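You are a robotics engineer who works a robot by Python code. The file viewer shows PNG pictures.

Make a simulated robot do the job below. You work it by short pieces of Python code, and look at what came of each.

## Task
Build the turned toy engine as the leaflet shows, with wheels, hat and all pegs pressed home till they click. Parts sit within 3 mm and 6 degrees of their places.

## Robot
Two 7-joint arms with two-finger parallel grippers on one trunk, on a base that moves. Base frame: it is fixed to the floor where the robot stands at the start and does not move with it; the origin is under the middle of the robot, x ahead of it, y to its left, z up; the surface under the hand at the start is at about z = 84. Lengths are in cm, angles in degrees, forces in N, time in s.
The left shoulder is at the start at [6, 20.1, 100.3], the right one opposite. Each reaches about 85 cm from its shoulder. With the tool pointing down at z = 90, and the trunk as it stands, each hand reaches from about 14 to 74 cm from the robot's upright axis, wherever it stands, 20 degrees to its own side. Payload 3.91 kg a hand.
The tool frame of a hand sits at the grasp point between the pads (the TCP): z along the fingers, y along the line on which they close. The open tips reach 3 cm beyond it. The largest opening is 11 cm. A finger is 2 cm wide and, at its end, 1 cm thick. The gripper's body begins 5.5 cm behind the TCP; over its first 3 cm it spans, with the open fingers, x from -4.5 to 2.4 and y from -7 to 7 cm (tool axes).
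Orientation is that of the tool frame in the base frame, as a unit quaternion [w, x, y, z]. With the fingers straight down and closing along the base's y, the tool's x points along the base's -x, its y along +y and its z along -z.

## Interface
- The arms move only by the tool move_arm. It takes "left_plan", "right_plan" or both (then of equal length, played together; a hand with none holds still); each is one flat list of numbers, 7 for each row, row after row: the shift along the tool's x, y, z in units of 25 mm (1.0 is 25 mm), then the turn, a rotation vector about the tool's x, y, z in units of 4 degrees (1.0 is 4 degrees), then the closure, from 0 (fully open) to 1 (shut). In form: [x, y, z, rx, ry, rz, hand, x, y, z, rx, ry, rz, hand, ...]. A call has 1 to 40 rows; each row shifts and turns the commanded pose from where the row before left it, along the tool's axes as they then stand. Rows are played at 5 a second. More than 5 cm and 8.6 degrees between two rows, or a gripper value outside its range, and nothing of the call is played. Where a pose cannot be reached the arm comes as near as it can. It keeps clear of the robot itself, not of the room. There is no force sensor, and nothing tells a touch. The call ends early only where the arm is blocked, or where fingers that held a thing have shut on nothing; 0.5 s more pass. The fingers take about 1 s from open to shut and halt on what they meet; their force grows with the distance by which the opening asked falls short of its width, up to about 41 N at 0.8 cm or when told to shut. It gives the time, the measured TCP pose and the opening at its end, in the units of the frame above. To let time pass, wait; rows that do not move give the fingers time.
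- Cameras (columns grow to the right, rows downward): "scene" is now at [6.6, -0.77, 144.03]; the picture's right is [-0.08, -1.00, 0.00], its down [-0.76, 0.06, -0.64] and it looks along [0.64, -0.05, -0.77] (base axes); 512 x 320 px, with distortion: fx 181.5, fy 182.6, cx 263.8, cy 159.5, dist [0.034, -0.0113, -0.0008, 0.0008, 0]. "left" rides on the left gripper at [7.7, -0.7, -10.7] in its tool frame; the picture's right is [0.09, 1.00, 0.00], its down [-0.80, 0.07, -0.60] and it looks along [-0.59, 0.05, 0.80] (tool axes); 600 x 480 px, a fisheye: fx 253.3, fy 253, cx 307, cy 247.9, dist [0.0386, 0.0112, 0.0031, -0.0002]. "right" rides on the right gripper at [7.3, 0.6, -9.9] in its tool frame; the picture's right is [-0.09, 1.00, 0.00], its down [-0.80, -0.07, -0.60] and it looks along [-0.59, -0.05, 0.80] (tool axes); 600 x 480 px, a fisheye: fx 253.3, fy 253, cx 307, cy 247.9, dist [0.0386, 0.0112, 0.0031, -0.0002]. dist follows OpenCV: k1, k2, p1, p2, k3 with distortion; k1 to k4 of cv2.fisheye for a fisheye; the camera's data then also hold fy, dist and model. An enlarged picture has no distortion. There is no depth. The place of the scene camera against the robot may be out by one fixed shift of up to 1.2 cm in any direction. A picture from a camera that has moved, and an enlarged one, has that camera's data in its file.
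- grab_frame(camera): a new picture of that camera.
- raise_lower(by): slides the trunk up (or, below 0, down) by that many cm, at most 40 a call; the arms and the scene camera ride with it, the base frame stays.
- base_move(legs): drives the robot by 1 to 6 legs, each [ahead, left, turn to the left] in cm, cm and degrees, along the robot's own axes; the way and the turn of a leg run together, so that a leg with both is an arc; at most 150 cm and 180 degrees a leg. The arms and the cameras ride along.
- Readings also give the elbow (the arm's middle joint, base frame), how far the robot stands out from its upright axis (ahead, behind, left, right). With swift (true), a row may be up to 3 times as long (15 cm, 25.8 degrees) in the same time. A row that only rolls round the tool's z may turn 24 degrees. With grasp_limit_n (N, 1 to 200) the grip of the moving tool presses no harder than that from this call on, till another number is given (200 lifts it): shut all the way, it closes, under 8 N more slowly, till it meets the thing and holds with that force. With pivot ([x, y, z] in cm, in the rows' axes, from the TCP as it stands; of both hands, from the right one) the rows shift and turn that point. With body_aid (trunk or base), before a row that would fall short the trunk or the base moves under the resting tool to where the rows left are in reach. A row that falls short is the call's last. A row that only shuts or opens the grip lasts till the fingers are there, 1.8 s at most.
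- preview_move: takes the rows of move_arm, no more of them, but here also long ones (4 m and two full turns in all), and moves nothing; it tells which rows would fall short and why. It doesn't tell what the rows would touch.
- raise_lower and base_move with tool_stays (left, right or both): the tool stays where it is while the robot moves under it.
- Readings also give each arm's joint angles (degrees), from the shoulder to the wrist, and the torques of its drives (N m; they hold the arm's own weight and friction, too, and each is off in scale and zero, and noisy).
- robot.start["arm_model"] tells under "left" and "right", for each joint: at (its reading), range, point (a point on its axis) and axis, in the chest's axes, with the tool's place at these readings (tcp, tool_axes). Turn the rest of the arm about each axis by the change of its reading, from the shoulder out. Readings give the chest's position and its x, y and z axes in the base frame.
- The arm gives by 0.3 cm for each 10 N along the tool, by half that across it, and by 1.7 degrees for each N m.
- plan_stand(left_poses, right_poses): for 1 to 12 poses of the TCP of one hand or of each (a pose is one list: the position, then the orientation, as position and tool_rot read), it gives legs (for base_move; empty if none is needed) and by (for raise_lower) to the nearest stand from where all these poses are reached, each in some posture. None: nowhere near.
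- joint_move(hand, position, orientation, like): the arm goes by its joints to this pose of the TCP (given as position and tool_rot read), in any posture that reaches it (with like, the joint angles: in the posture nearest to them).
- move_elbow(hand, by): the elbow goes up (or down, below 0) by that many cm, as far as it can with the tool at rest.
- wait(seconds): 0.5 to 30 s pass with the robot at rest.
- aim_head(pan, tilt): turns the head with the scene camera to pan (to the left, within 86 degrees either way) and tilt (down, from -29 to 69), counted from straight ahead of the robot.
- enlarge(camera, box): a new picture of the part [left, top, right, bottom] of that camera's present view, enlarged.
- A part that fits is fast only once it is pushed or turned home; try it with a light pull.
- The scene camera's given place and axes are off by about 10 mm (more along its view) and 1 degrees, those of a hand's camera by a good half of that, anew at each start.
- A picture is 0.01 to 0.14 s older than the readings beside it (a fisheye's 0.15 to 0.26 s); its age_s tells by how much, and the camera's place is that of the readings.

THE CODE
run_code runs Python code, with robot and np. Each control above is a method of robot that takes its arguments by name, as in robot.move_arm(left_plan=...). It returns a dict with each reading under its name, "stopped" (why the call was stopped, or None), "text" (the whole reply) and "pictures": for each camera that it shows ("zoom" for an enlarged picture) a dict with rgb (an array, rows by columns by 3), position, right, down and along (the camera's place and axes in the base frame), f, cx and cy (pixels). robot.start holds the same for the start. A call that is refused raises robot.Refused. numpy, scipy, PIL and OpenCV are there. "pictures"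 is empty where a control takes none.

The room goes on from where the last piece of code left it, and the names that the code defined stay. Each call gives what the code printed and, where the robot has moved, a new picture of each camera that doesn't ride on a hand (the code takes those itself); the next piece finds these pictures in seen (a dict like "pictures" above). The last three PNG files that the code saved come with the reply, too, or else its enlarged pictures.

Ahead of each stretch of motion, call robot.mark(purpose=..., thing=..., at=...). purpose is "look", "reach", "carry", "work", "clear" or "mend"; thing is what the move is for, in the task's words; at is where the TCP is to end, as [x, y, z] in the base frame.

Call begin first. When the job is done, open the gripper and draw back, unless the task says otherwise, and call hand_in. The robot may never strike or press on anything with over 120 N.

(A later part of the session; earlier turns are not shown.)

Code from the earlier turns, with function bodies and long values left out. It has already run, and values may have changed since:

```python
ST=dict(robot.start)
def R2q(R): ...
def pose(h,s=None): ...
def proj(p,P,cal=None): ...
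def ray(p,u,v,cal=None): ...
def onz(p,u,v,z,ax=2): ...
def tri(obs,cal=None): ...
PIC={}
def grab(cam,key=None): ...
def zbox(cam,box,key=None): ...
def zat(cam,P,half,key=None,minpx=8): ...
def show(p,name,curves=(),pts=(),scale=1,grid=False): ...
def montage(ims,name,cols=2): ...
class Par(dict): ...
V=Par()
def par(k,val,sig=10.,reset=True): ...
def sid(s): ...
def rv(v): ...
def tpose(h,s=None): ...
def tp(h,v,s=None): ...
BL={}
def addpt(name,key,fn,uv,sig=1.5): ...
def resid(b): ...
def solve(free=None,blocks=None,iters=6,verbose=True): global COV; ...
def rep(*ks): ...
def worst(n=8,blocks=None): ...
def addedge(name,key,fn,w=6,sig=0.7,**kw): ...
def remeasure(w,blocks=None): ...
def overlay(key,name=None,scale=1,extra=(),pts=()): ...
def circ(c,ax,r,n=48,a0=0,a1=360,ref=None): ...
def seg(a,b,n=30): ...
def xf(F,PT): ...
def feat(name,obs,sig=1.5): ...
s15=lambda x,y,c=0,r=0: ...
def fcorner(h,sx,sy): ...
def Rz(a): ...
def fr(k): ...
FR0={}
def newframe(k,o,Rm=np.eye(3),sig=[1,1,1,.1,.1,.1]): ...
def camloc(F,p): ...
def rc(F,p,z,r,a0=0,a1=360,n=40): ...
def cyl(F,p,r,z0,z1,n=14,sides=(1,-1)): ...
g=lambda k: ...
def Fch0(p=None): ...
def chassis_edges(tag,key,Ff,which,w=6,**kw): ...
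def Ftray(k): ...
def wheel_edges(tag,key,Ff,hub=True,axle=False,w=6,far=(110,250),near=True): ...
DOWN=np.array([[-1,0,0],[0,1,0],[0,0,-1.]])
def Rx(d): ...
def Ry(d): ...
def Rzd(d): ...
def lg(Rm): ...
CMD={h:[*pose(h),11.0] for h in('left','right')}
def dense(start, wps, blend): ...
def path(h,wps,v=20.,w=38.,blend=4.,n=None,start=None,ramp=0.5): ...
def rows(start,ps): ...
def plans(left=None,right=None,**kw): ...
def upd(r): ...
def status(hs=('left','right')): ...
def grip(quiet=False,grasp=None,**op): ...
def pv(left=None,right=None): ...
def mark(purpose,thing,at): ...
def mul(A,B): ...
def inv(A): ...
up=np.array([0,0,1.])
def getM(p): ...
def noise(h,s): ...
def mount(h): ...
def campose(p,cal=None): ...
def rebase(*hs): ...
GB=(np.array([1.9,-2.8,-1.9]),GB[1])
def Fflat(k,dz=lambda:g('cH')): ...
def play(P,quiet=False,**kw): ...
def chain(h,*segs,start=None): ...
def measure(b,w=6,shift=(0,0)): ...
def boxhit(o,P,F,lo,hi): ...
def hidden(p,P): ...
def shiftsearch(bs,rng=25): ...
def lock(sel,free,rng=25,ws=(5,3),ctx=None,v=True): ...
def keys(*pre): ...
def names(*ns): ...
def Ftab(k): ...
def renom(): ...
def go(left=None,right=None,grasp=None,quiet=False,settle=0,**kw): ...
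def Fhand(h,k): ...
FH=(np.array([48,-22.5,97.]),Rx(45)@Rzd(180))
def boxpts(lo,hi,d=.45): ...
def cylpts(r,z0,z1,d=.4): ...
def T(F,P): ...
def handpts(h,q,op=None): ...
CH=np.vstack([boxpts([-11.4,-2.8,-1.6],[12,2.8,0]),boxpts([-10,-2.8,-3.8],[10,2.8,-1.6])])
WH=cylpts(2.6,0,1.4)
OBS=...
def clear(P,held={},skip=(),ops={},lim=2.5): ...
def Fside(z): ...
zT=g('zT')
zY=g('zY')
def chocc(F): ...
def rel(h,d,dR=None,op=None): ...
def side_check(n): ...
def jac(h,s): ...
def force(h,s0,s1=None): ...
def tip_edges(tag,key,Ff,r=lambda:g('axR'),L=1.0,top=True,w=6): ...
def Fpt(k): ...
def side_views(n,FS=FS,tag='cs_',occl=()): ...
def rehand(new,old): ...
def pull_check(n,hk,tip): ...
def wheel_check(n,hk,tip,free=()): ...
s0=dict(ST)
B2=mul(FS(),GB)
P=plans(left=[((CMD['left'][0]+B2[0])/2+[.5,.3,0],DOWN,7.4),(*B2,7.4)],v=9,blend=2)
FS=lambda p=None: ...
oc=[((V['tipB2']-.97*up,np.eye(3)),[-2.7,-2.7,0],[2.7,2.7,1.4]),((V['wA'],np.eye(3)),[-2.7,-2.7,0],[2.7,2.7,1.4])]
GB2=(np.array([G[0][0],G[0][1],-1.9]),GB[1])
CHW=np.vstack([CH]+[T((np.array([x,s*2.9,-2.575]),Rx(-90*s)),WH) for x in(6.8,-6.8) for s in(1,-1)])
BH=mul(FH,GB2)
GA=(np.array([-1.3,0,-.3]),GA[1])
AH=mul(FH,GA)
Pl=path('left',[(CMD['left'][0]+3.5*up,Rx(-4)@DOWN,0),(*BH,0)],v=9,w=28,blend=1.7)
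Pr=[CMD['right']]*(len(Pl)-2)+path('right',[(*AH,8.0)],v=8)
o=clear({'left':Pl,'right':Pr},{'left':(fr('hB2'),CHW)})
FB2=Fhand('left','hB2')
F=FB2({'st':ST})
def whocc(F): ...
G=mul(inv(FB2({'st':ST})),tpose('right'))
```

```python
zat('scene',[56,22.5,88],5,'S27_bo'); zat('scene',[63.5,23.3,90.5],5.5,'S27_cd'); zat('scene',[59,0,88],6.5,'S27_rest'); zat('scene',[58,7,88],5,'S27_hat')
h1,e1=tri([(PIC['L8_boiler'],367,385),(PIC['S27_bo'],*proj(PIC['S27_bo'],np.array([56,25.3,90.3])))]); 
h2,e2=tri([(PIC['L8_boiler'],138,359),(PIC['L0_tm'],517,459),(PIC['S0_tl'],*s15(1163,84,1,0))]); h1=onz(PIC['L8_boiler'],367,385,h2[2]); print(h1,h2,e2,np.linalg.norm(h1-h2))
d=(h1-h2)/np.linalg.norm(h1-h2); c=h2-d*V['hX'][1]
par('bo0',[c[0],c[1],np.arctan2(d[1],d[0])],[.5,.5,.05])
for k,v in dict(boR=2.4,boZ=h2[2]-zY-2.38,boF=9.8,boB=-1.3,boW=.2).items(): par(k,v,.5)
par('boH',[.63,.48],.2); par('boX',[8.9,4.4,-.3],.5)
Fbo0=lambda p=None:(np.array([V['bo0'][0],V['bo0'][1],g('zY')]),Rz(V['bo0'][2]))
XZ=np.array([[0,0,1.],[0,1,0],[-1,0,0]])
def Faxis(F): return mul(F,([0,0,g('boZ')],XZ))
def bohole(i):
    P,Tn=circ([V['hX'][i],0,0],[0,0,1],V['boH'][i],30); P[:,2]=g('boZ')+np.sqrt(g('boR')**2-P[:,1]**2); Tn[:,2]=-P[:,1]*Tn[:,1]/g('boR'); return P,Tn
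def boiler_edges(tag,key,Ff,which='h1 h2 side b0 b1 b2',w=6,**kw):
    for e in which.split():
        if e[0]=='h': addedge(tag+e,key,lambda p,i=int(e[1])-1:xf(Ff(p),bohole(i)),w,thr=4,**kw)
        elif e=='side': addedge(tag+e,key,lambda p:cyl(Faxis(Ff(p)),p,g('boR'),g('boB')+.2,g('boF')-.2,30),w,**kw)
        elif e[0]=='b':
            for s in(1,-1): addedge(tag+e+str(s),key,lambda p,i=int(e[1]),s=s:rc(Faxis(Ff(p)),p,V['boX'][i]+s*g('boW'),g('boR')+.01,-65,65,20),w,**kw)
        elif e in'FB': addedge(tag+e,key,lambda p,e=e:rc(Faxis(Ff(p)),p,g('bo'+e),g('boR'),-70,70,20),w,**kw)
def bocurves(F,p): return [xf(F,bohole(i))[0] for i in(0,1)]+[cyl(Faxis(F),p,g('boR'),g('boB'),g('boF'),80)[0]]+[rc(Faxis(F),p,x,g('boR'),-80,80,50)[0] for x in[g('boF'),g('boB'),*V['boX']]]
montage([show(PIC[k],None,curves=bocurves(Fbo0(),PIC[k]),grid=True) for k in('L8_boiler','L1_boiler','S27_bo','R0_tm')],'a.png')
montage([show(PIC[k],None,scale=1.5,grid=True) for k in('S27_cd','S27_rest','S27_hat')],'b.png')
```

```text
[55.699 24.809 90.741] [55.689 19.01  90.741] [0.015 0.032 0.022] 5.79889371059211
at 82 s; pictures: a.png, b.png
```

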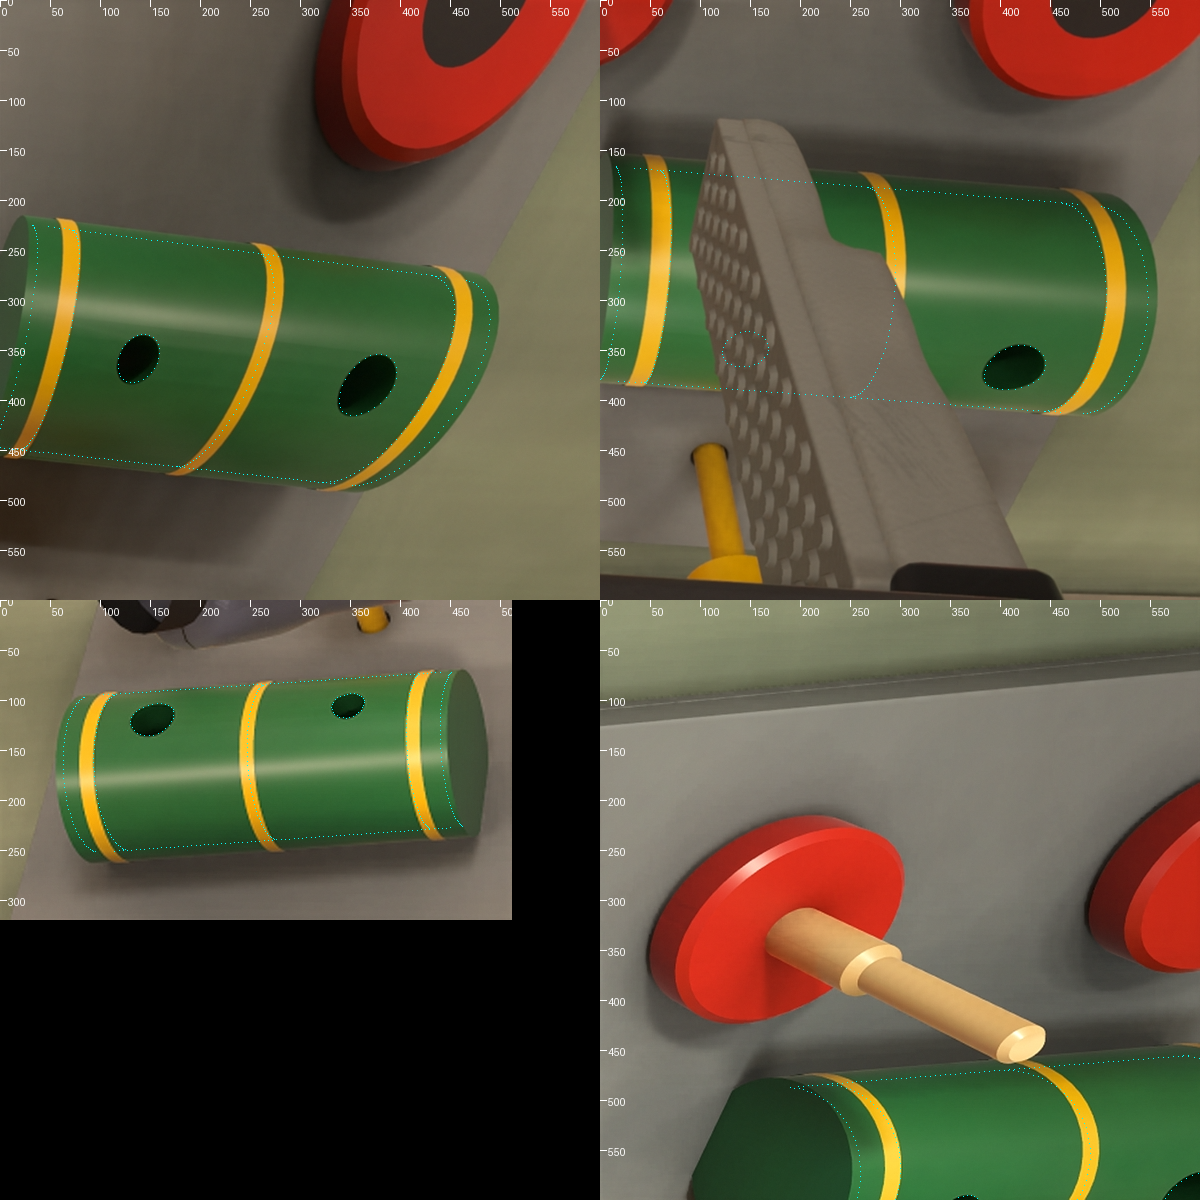

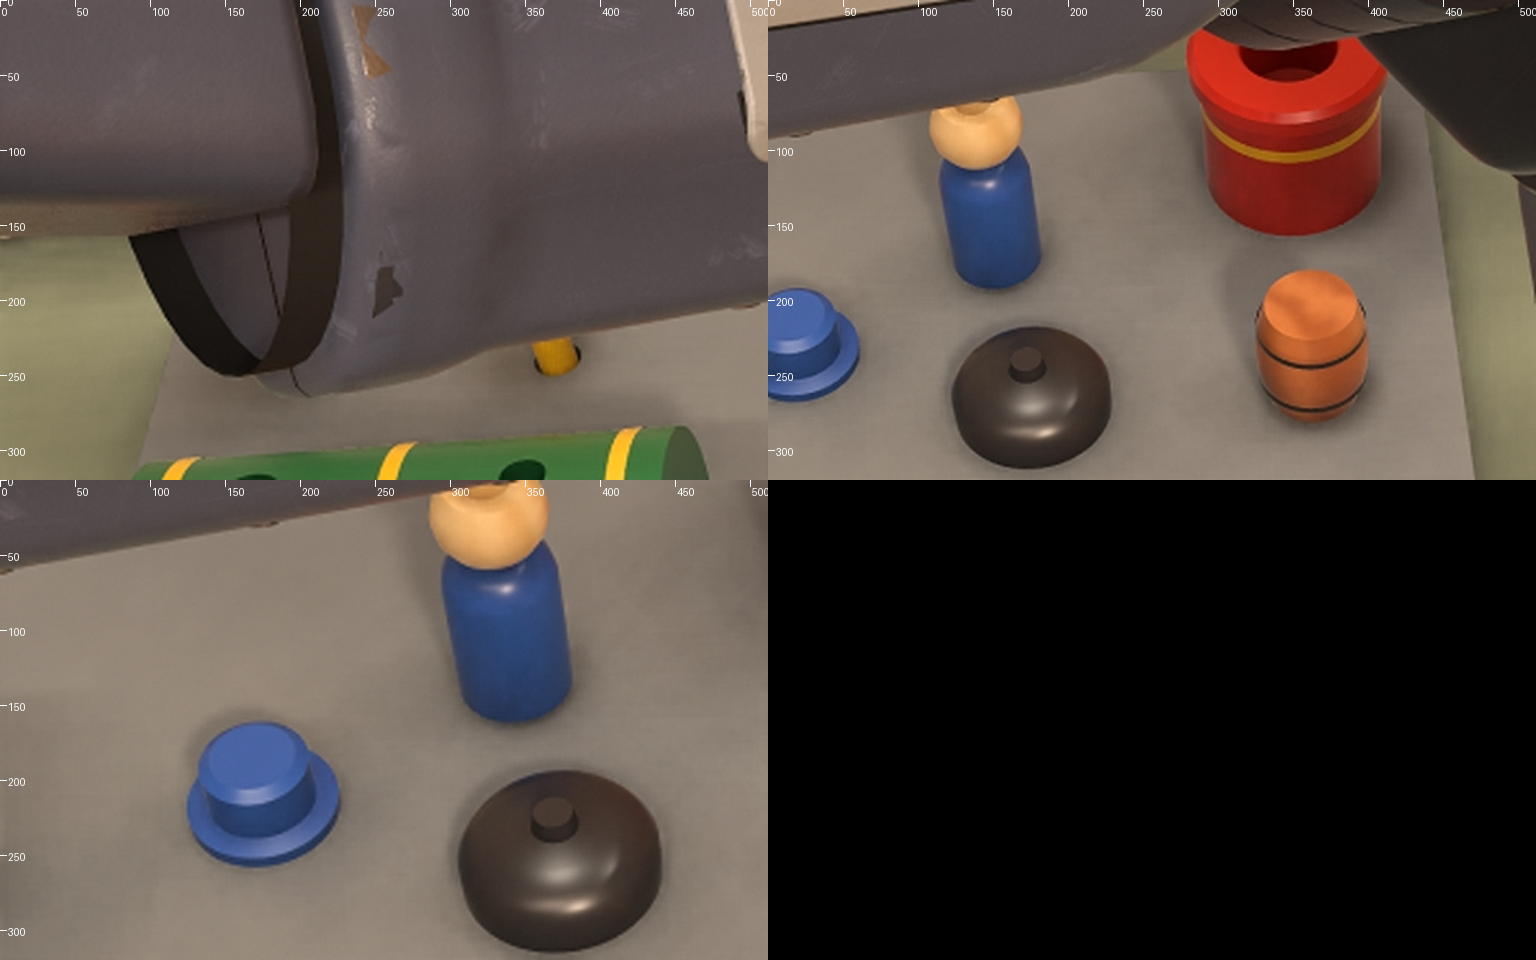

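```python
for k,v in dict(boR=2.6,boZ=2.2,boF=9.95,boB=-1.55,boW=.18).items(): par(k,v,.3)
par('boX',[9.1,4.3,-.5],.3)
boiler_edges('bo_','L8_boiler',Fbo0,'h1 h2 side b0 b1 b2 F B',7); boiler_edges('bo_','L1_boiler',Fbo0,'h1 side b0 b1 b2 F B',7); boiler_edges('bo_','S27_bo',Fbo0,'h1 h2 side b0 b1 b2 F B',7); boiler_edges('bo_','L0_tm',Fbo0,'h2 side b2 B',7); boiler_edges('bo_','R0_tm',Fbo0,'b1 b2 B',7)
sel=lambda k:k[0].startswith('bo_')
lock(sel,lambda n:n.startswith('bo') or n=='n_scene_82.00',rng=0,ws=(6,4,3)); rep(*[k for k in COV])
montage([overlay(k) for k in('L8_boiler','L1_boiler','S27_bo','L0_tm')],'a.png')
def prof(k): return np.stack([V['z'+k],V['r'+k]],1)
def revsil(F,p,Q,crease=()):
    c=camloc(F,p); d=np.hypot(c[0],c[1]); a0=np.arctan2(c[1],c[0]); h=c[2]
    Q=np.vstack([[Q[0,0],0],Q,[Q[-1,0],0]]); D=np.diff(Q,axis=0); N=np.stack([D[:,0],-D[:,1]],1); N/=np.linalg.norm(N,axis=1)[:,None]+1e-12
    Ps=[];Ts=[];ok=[]
    th=np.linspace(-np.pi,np.pi,48,endpoint=False)+.03
    for i in range(1,len(Q)-1):
        z,r=Q[i]; f=[N[j,0]*(d*np.cos(th)-r)+N[j,1]*(h-z) for j in(i-1,i)]
        cv=N[i-1,0]*N[i,1]-N[i-1,1]*N[i,0]>0
        m=(f[0]*f[1]<0)&cv
        if i-1 in crease: m|=(f[0]>0)&(f[1]>0)
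        Ps.append(np.stack([r*np.cos(th+a0),r*np.sin(th+a0),z+0*th],1));Ts.append(np.stack([-np.sin(th+a0),np.cos(th+a0),0*th],1));ok.append(m)
    t=np.linspace(.08,.92,8)
    for i in range(1,len(Q)-2):
        z=Q[i,0]+D[i,0]*t; r=Q[i,1]+D[i,1]*t; ct=(Q[i,1]+N[i,1]/(N[i,0]+1e-9)*(Q[i,0]-h))/d; b=np.arccos(np.clip(ct,-1,1))
        keep=np.arange(8)%(1 if np.hypot(*D[i])>.9 else 3)==(0 if np.hypot(*D[i])>.9 else 1)
        for s in(1,-1):
            a=a0+s*b; Ps.append(np.stack([r*np.cos(a),r*np.sin(a),z],1)); Ts.append(np.tile([D[i,1]*np.cos(a),D[i,1]*np.sin(a),D[i,0]],(8,1))); ok.append(keep&(abs(ct)<1))
    return np.vstack(Ps),np.vstack(Ts),np.concatenate(ok),c,Q
def inrev(P,c,Q,eps=.004):
    dd=c-P; dd/=np.linalg.norm(dd,axis=1)[:,None]; s=np.arange(.05,12,.05); X=P[:,None]+s[None,:,None]*dd[:,None]
    zz=np.maximum.accumulate(Q[1:-1,0])+np.arange(len(Q)-2)*1e-6
    return (np.hypot(X[...,0],X[...,1])<np.interp(X[...,2],zz,Q[1:-1,1],left=0,right=0)-eps).any(1)
def revvis(F,p,Q,crease=(),zr=(-99,99)):
    P,Tn,ok,c,Q=revsil(F,p,Q,crease); return ok&~inrev(P,c,Q)&(P[:,2]>=zr[0])&(P[:,2]<=zr[1])
CRE={}
def rev_edges(tag,key,Ff,k,w=6,zr=(-99,99),mask=None,**kw):
    p=PIC[key]
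    addedge(tag+'rev',key,lambda p:xf(Ff(p),revsil(Ff(p),p,prof(k),CRE[k])[:2]),w,mask=lambda uv:revvis(Ff(p),p,prof(k),CRE[k],zr)&(mask(uv) if mask else True),neff=30,**kw)
def revcurve(F,p,k):
    P=revsil(F,p,prof(k),CRE[k])[0]; return T(F,P[revvis(F,p,prof(k),CRE[k])])
def newprof(k,pts,crease=(),fix=(0,)):
    pts=np.array(pts,float); sz=np.full(len(pts),.25); sz[list(fix)]=1e-6; par('z'+k,pts[:,0],sz); par('r'+k,pts[:,1],.2); CRE[k]=crease
t3=lambda *o:tri([(PIC[k],u,v) for k,u,v in o])
print('door knob',t3(('L1_door',277,380),('L6_door',332,386),('L8_door',292,341)))
print('barrel top',t3(('L1_barrel',239,398),('L6_barrel',333,426),('L8_barrel',232,332)))
print('driver top',t3(('L6_driver',450,502),('L8_driver',212,415)))
print('hat top',t3(('L6_hat',366,362),('L8_hat',302,319)))
print('cab top',t3(('L8_cab',268,385),('S0_tb',*s15(1335,623,1,1))))
print('dome hole',onz(PIC['L8_dome'],205,233,zY),'chim hole',onz(PIC['L8_chim'],124,209,zY))
for n,kk,uv in(('dome','R0_tb',(385,210)),): print(onz(PIC[kk],*uv,zY))
```

```text
[(('bo', 'L8_boiler'), (0, 0)), (('bo', 'L1_boiler'), (0, 0)), (('bo', 'S27_bo'), (0, 0)), (('bo', 'L0_tm'), (0, 0)), (('bo', 'R0_tm'), (0, 0))]
rms 0.58 n 19 it 2
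[(2.25, ('bo_side', 'S27_bo')), (1.15, ('bo_side', 'L0_tm')), (0.83, ('bo_side', 'L1_boiler')), (0.76, ('bo_side', 'L8_boiler'))]
bo0 [55.706 17.502  1.57 ] +- [0.003 0.004 0.   ]
boB [-1.501] +- [0.005]
boF [9.999] +- [0.006]
boH [0.636 0.485] +- [0.004 0.004]
boR [2.605] +- [0.003]
boW [0.206] +- [0.001]
boX [ 9.108  4.41  -0.495] +- [0.005 0.005 0.005]
boZ [2.207] +- [0.005]
n_scene_82.00 [-0.004  0.002  0.012 -0.    -0.    -0.   ] +- [0.043 0.042 0.042 0.001 0.001 0.001]
door knob (array([55.201,  3.507, 87.926]), array([0.008, 0.004, 0.006]))
barrel top (array([55.143, -3.998, 89.328]), array([0.004, 0.001, 0.004]))
driver top (array([60.646,  4.449, 92.914]), array([0.01, 0.01]))
hat top (array([57.513,  9.804, 87.649]), array([0.007, 0.007]))
cab top (array([63.149, -4.022, 90.92 ]), array([0.014, 0.014]))
dome hole [63.705 20.515 85.931] chim hole [63.75  26.536 85.931]
[63.707 20.506 85.931]
at 82 s; pictures: a.png
```

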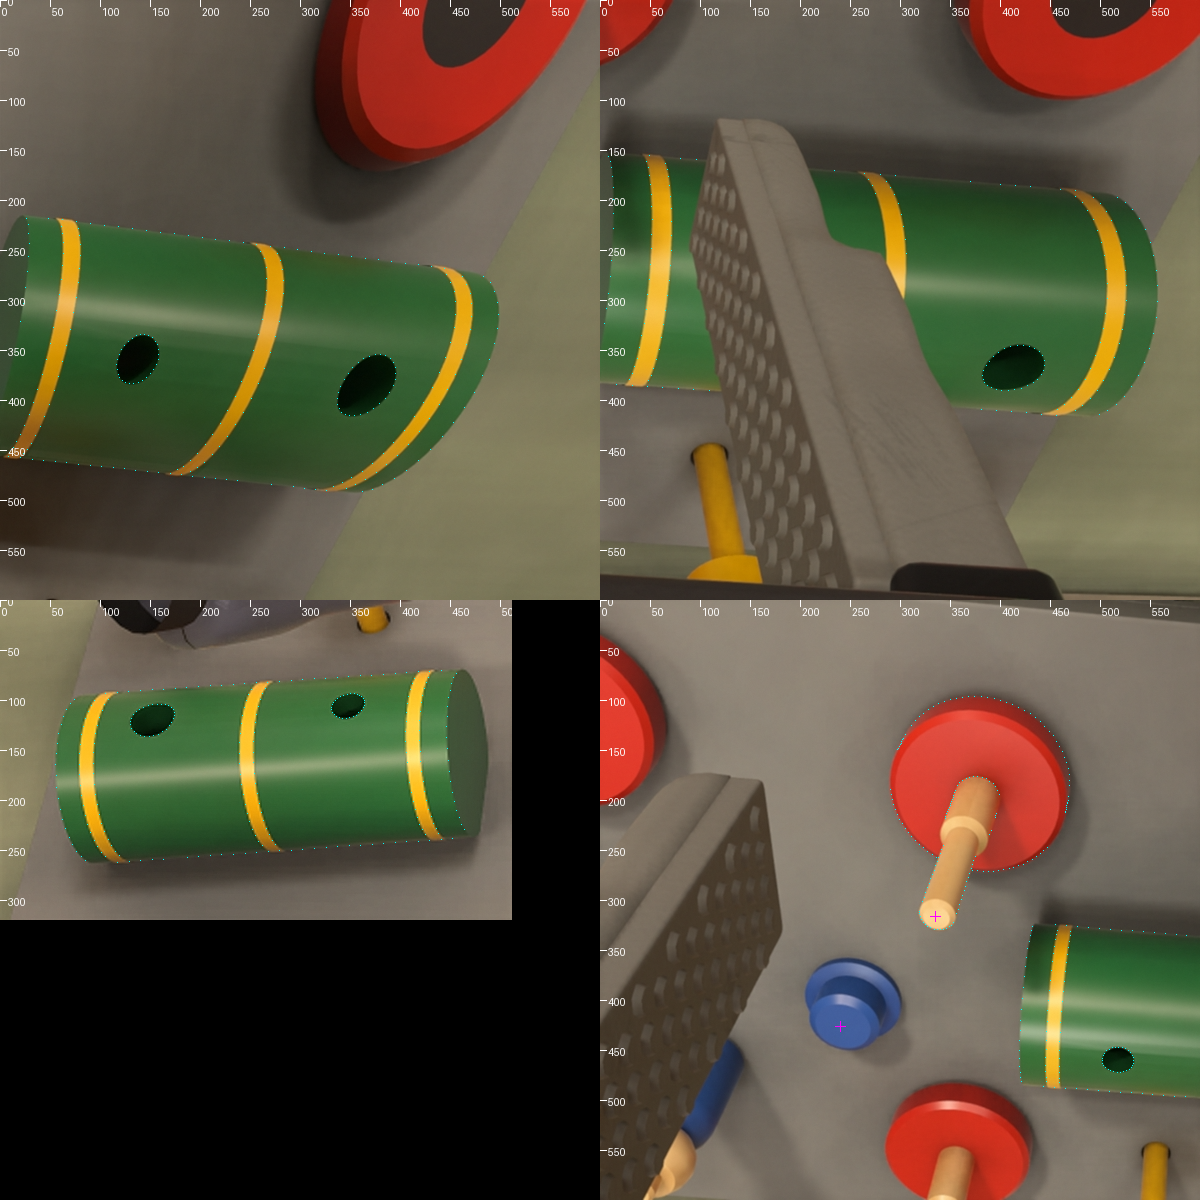

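```python
grip(right=0,quiet=True); assert 5.3<ST['right_opening']<5.8
mark('clear','chassis',CMD['left'][0]-5*CMD['left'][1][:,2]); grip(left=7.0,quiet=True)
GA2=(np.array([G[0][0],0,G[0][2]]),GA[1]); newframe('hA2',*inv(GA2),[.1,.05,.1,.01,.01,.01]); FA2=Fhand('right','hA2'); F=FA2({'st':ST})
zat('right',T(F,[7,0,0]),5,'R28_F'); zat('right',T(F,[1,0,0]),5,'R28_B')
chassis_edges('hA_','R28_F',FA2,'h1 tR tL'); chassis_edges('hA_','R28_B',FA2,'h2 tR tL'); renom(); lock(keys('R28'),names('hA2'),rng=15); rep('hA2')
for n,xy,r,hh in(('door',[55.2,3.51],2.1,2.0),('barrel',[55.14,-4],1.45,3.4),('driver',[60.65,4.45],1.25,7),('hat',[57.51,9.8],1.6,1.75),('cab',[63.15,-4.02],2.8,5),('dome',[63.7,20.5],1.3,7),('chim',[63.75,26.5],1.6,9.8)):
    par(n,xy,.3); OBS[n]=cylpts(r,0,hh)+[*xy,zY]
BO=T(([0,0,2.2],XZ),cylpts(2.6,-1.5,10)); BO[:,2]=np.maximum(BO[:,2],0); OBS['boiler']=T(Fbo0(),BO)
zD=zT+2.6+2.575-.04
FE0=(np.array([44,-21.5,zD]),Rzd(90)); AE=mul(FE0,inv(fr('hA2')))
GBo=(np.array([4.25,0,4.0]),np.diag([1.,-1,-1])); Gb=mul(Fbo0(),GBo)
Pl=path('left',[(CMD['left'][0]-6.5*CMD['left'][1][:,2],CMD['left'][1],7),(Gb[0]+[-2,-3,11],Rzd(6)@Gb[1],7.4),(Gb[0]+5.5*up,Gb[1],7.4)],v=18,blend=[2.5,4])
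Pr=[CMD['right']]*3+chain('right',([(AE[0]+1.2*up,AE[1],0)],dict(w=32,v=10,ramp=.7)),([(AE[0]-.05*up,AE[1],0)],dict(v=2.5,ramp=.2)))
o=clear({'left':Pl,'right':Pr},{'right':(fr('hA2'),CHW)})
print([round(float(T(mul(q[:2],fr('hA2')),CHW)[:,2].min()-zT),1) for q in Pr])
```

```text
[(('hA', 'R28_F'), (-1, -4)), (('hA', 'R28_B'), (0, 4))]
rms 0.27 n 12 it 1
[(0.18, ('hA_tR', 'R28_B')), (0.15, ('hA_tL', 'R28_F')), (0.13, ('hA_tL', 'R28_B')), (0.09, ('hA_tR', 'R28_F'))]
hA2 [ 1.321 -0.003 -0.546  0.    -0.003 -0.001] +- [0.005 0.006 0.017 0.007 0.003 0.001]
rows 26 near: {('left', 'right'): (1.09, 1), ('left', 'right_held'): (1.36, 0), ('right_held', 'table'): (-0.09, 25), ('left', 'dome'): (1.92, 17), ('right', 'table'): (1.43, 25), ('right_held', 'tray'): (1.82, 25)}
[6.4, 6.4, 6.4, 6.4, 6.1, 5.6, 5.0, 4.5, 3.9, 3.5, 3.1, 2.7, 2.3, 2.1, 1.8, 1.6, 1.5, 1.3, 1.3, 1.2, 1.2, 1.2, 1.0, 0.5, 0.1, -0.1]
at 84 s; pictures: scene, 518_zoom.png, 520_zoom.png
```

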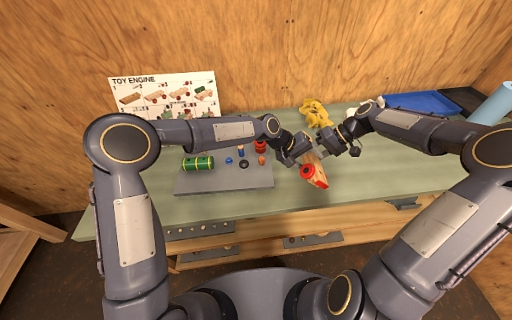

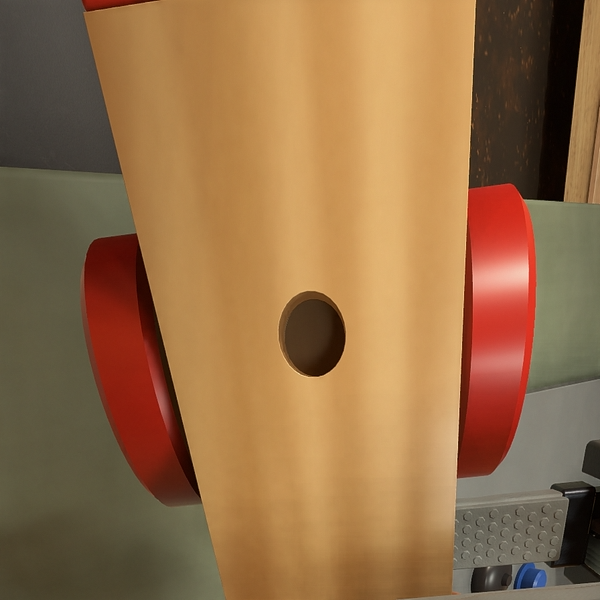

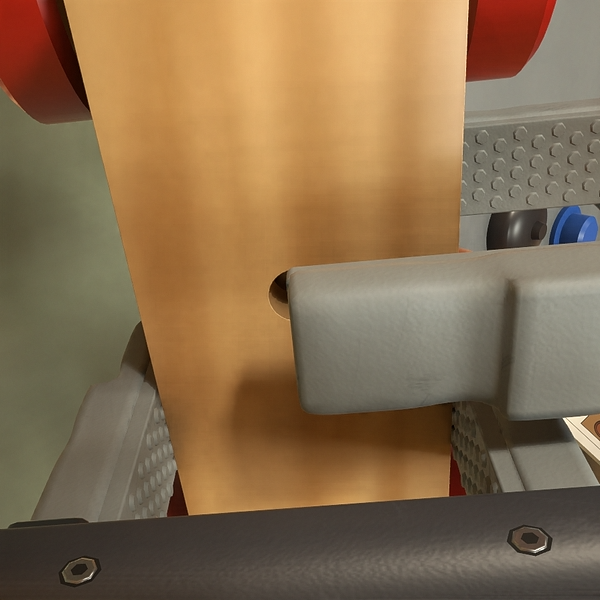

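```python
mark('carry','chassis onto its wheels',AE[0])
play({'left':Pl,'right':Pr+[Pr[-1]]}); print(ST['right_joint torques'])
F=FA2({'st':ST})
zat('scene',F[0],9,'S29_ch'); zat('scene',[58,2,88],7,'S29_rest'); grab('left','L29'); grab('right','R29'); zat('left',T(Fbo0(),[4.2,0,3]),7,'L29_bo')
zat('left',[*V['chim'],90.5],4.8,'L29_chim'); zat('left',[*V['dome'],89.5],4.2,'L29_dome')
print(F[0]-FE0[0],np.degrees(lg(F[1]@FE0[1].T)))
montage([show(PIC[k],None,grid=True) for k in('S29_ch','L29','R29','L29_bo','L29_chim','L29_dome')],'a.png',3)
```

```text
t 90.3
left p [55.8  21.64 95.54] err [ 0.089 -0.112  0.109] rot err [ 0.   0.  -0.1] open 7.29 q [12.2, 40.4, 28.7, 73.6, -38.9, 77.5, -67.8]
right p [ 44.21 -22.51  88.57] err [ 0.208  0.309 -0.001] rot err [-0.01 -0.15 -0.03] open 5.59 q [-8.4, 26.3, -9.0, 106.5, -21.2, 49.4, 104.5]
[-3.78, -9.54, 0.89, -3.72, 0.08, 0.26, 0.04]
[ 0.207  0.309 -0.051] [-0.007 -0.152 -0.031]
at 90 s; pictures: scene, a.png
```

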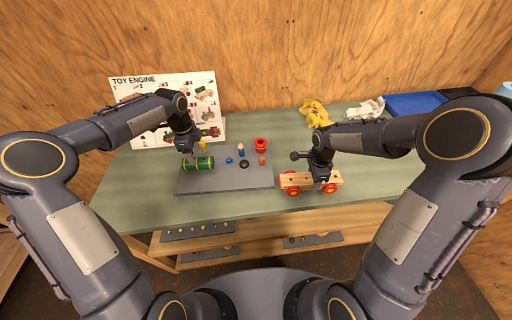

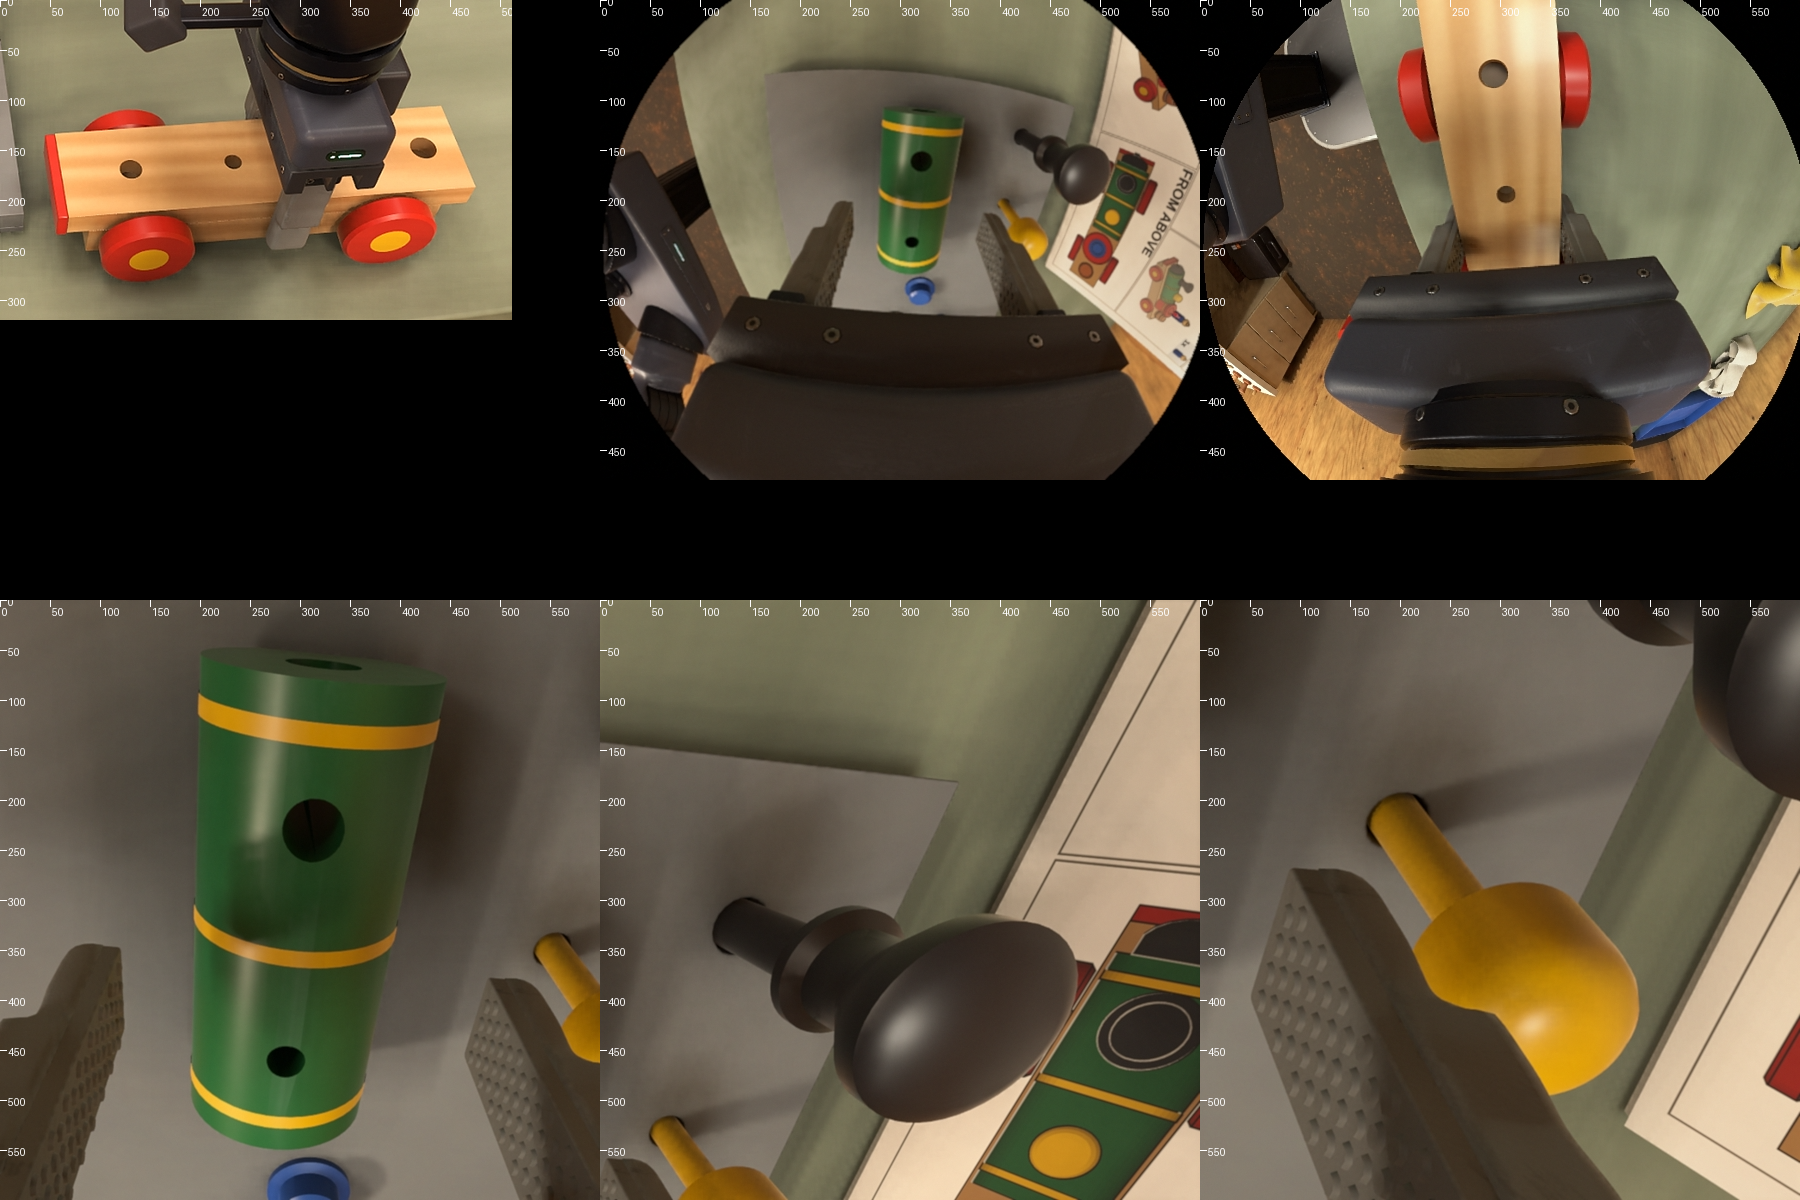

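```python
boiler_edges('bo_','L29_bo',Fbo0,'h1 h2 side b0 b1 b2 B'); renom(); lock(keys('L29'),names(),rng=15); print(tpose('left')[0]-CMD['left'][0])
rebase('right'); FE1=FA2({'st':ST}); OBS['engine']=T(FE1,CHW)
RR=Ry(-40)@np.diag([1.,-1,-1]); GR=(np.array([-10.3,0,-1.3])-3*RR[:,2],RR); print(RR)
Rg=mul(FE1,GR); Rw=(Rg[0]-3*Rg[1][:,2],Rg[1])
c=CMD['right']
Pr=[[c[0],c[1],8.0]]*3+path('right',[(c[0]+6*up,c[1],8),(Rw[0]+[0,2,3],Rx(-6)@Rw[1],8),(*Rw,8)],start=[c[0],c[1],8.0],v=14,blend=2.2)
Pl=path('left',[(*Gb,7.0)],v=7)
o=clear({'left':Pl,'right':Pr},ops={'right':8}); assert min(v[0] for k,v in o.items())>.55
mark('reach','boiler',Gb[0]); play({'left':Pl,'right':Pr+[Pr[-1]]})
def newengine(k,F,sig=[.3,.3,.05,.006,.006,.02]): newframe(k,F[0],Rz(np.arctan2(F[1][1,0],F[1][0,0])),sig); return lambda p=None:fr(k)
FE=newengine('e1',FE1); F=FE()
zat('scene',F[0],8.5,'S30_ch'); zat('scene',[58,2,88],7,'S30_rest'); zat('right',T(F,[5,0,0]),6.5,'R30_F'); zat('right',T(F,[-7,0,0]),5,'R30_B'); zat('left',T(Fbo0(),[5,0,3]),7,'L30_bo'); grab('right','R30')
zat('left',[*V['chim'],90.5],4.8,'L30_chim')
chassis_edges('e_','S30_ch',FE,'h1 h2 h3 h4 tR tB'); chassis_edges('e_','R30_F',FE,'h1 h2 tR tL'); chassis_edges('e_','R30_B',FE,'h3 h4 tR tL tB'); boiler_edges('bo_','L30_bo',Fbo0,'h1 h2 side b0 b1 b2')
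renom(); lock(keys('L30','R30','S30'),names('e1'),rng=25); rep('e1'); print(mul(inv(Fbo0()),tpose('left'))[0])
montage([overlay(k) for k in('S30_ch','R30_F','R30_B','L30_bo','R30','L30_chim')],'a.png',3)
```

```text
[(('bo', 'L29_bo'), (2, 5))]
rms 0.58 n 6 it 0
[(1.59, ('bo_side', 'L29_bo')), (0.52, ('bo_b1-1', 'L29_bo')), (0.42, ('bo_B', 'L29_bo')), (0.41, ('bo_b2-1', 'L29_bo'))]
[ 0.05  -0.03   0.014]
[[ 0.766  0.     0.643]
 [ 0.    -1.     0.   ]
 [ 0.643  0.    -0.766]]
rows 13 near: {('left', 'dome'): (1.5, 2), ('right', 'table'): (1.42, 2), ('right', 'engine'): (1.19, 4), ('left', 'boiler'): (0.92, 6), ('left', 'chim'): (1.65, 5), ('left', 'tray'): (1.03, 6)}
t 93.3
left p [55.79 21.6  90.06] err [ 0.079 -0.152  0.129] rot err [ 0.08  0.08 -0.26] open 6.97 q [13.5, 43.9, 26.6, 77.6, -40.9, 70.2, -66.2]
right p [ 43.9  -35.42  92.38] err [-0.291 -0.073 -0.037] rot err [ 0.03 -0.03  0.05] open 7.99 q [28.4, 28.5, -5.8, 85.2, 19.8, 78.5, 49.9]
[(('e', 'S30_ch'), (0, 1)), (('e', 'R30_F'), (-7, 0)), (('e', 'R30_B'), (-9, 2)), (('bo', 'L30_bo'), (3, -1))]
rms 0.4 n 24 it 1
[(0.83, ('bo_side', 'L30_bo')), (0.51, ('e_h1', 'S30_ch')), (0.51, ('bo_b21', 'L30_bo')), (0.44, ('e_tB', 'S30_ch'))]
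e1 [ 44.04  -21.234  89.087   0.001  -0.001   0.001] +- [0.04  0.038 0.032 0.001 0.004 0.001]
[ 4.056 -0.005  4.127]
at 93 s; pictures: scene, a.png
```

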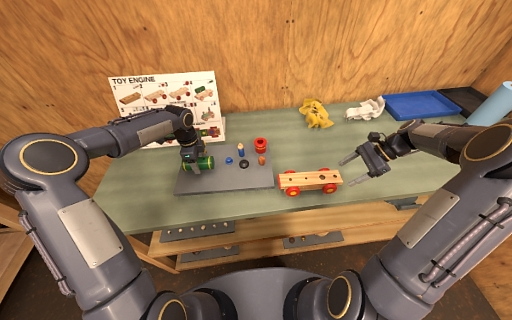

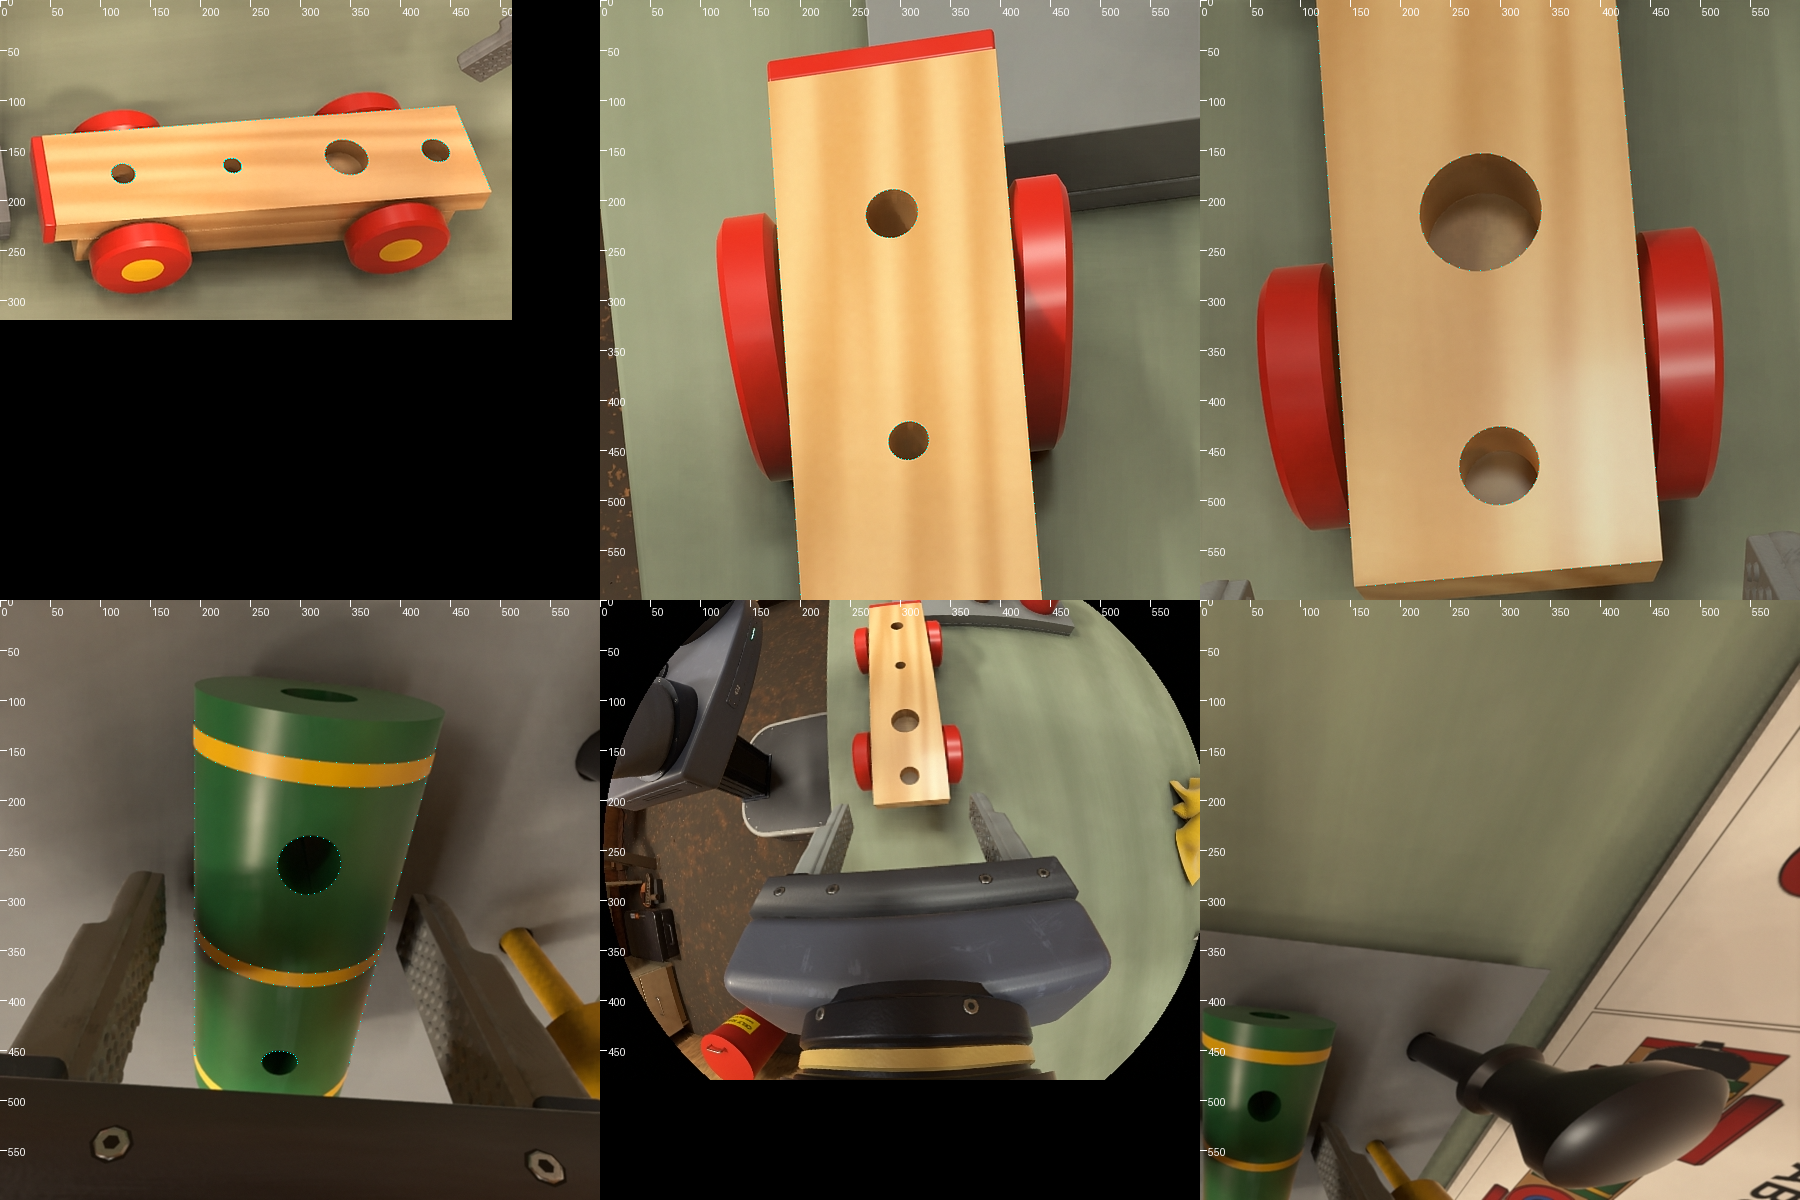

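```python
Gm=mul(inv(tpose('left')),Fbo0()); newframe('hBo',Gm[0],Gm[1],[.05,.05,.05,.01,.005,.005]); FBo=Fhand('left','hBo')
grip(left=0,quiet=True); assert 4.8<ST['left_opening']<5.4
OBS.pop('boiler'); Tb=mul(FE(),inv(fr('hBo'))); print(Tb[0],np.degrees(lg(Tb[1]@Gb[1].T)))
Tb=(Tb[0],FE()[1]@GBo[1])
P=plans(left=[(Gb[0]+6*up,Gb[1],0),(Tb[0]+2.8*up,Tb[1],0),(Tb[0]+.6*up,Tb[1],0)],v=17,blend=[3,3]); o=clear(P,{'left':(fr('hBo'),BO)}); assert min(v[0] for v in o.values())>.3
pv(left=[(Gb[0]+6*up,Gb[1],0),(Tb[0]+2.8*up,Tb[1],0),(Tb[0],Tb[1],0)])
mark('carry','boiler',Tb[0]); play({'left':P['left']+[P['left'][-1]]*2})
def boocc(F): return [(F,[-1.55,-2.7,.3],[10.05,2.7,4.0]),(F,[-1.55,-1.9,-.02],[10.05,1.9,4.85])]
def boiler_check(n,Fb,free=(),rng=20):
    F=FE(); B=Fb({'st':ST})
    zat('scene',T(F,[1,0,1.5]),8.5,f'S{n}_e'); zat('right',T(F,[3,0,2.5]),5,f'R{n}_F'); zat('right',T(F,[-7,0,0]),5,f'R{n}_B'); zat('left',T(F,[8,0,2.5]),6,f'L{n}_F')
    chassis_edges('e_',f'S{n}_e',FE,'h3 h4 tB'); chassis_edges('e_',f'R{n}_B',FE,'h3 h4 tR tL tB')
    for e,a,b in(('bf',[g('bfX'),-2.7,0],[g('bfX'),2.7,0]),('l',[10.3,g('cW'),0],[11.3,g('cW'),0]),('r',[10.3,-g('cW'),0],[11.3,-g('cW'),0])):
        if e=='bf': addedge('e_'+e,f'L{n}_F',lambda p,FE=FE:xf(FE(),seg([g('bfX'),-2.7,0],[g('bfX'),2.7,0])))
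        else: addedge('e_'+e,f'L{n}_F',lambda p,a=a,b=b,FE=FE:xf(FE(),seg(a,b,15)))
    boiler_edges('bo_',f'S{n}_e',Fb,'h1 b0 b2 F B'); boiler_edges('bo_',f'R{n}_F',Fb,'h2 side b1 b2 B'); boiler_edges('bo_',f'L{n}_F',Fb,'h1 side b0 b1 F')
    renom(); lock(keys(f'L{n}',f'R{n}',f'S{n}'),names(*free),rng=rng)
    D=mul(inv(FE()),Fb({'st':ST})); print('holes off (chassis frame)',[T(D,[x,0,0])-[x,0,0] for x in V['hX'][:2]],np.degrees(lg(D[1])),'tool-cmd',tpose('left')[0]-CMD['left'][0])
    montage([overlay(k) for k in(f'S{n}_e',f'R{n}_F',f'R{n}_B',f'L{n}_F')],'a.png'); return D
par('bfX',11.4,.1)
D=boiler_check(31,FBo,('hBo','bfX')); rep('hBo','bfX')
```

```text
[ 44.038 -17.182  93.219] [ 0.179  0.08  -0.107]
rows 17 near: {('left', 'chim'): (1.68, 0), ('left', 'tray'): (1.66, 0), ('left_held', 'table'): (2.38, 0), ('left_held', 'tray'): (0.64, 0), ('left', 'engine'): (1.6, 16), ('left_held', 'engine'): (0.57, 16)}
every row is in reach
t 99.0
left p [ 43.95 -17.19  93.78] err [-0.088 -0.008 -0.039] rot err [ 0.17 -0.03 -0.2 ] open 5.1 q [-31.9, 61.8, 29.4, 64.9, -39.3, 78.4, -24.2]
[(('e', 'S31_e'), (-2, -1)), (('e', 'R31_B'), (-5, -13)), (('e', 'L31_F'), (0, -4)), (('bo', 'S31_e'), (1, 0)), (('bo', 'R31_F'), (-4, 1)), (('bo', 'L31_F'), (-1, -2))]
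rms 0.52 n 25 it 1
[(1.09, ('bo_side', 'R31_F')), (0.97, ('bo_F', 'L31_F')), (0.89, ('bo_h2', 'R31_F')), (0.62, ('bo_B', 'R31_F'))]
holes off (chassis frame) [array([-0.138,  0.092,  0.411]), array([-0.138,  0.098,  0.39 ])] [ 0.172 -0.216 -0.063] tool-cmd [-0.067 -0.18  -0.161]
hBo [-4.03  -0.019  4.168  0.005  0.002  0.001] +- [0.01  0.01  0.01  0.002 0.002 0.001]
bfX [11.326] +- [0.014]
at 99 s; pictures: scene, a.png
```

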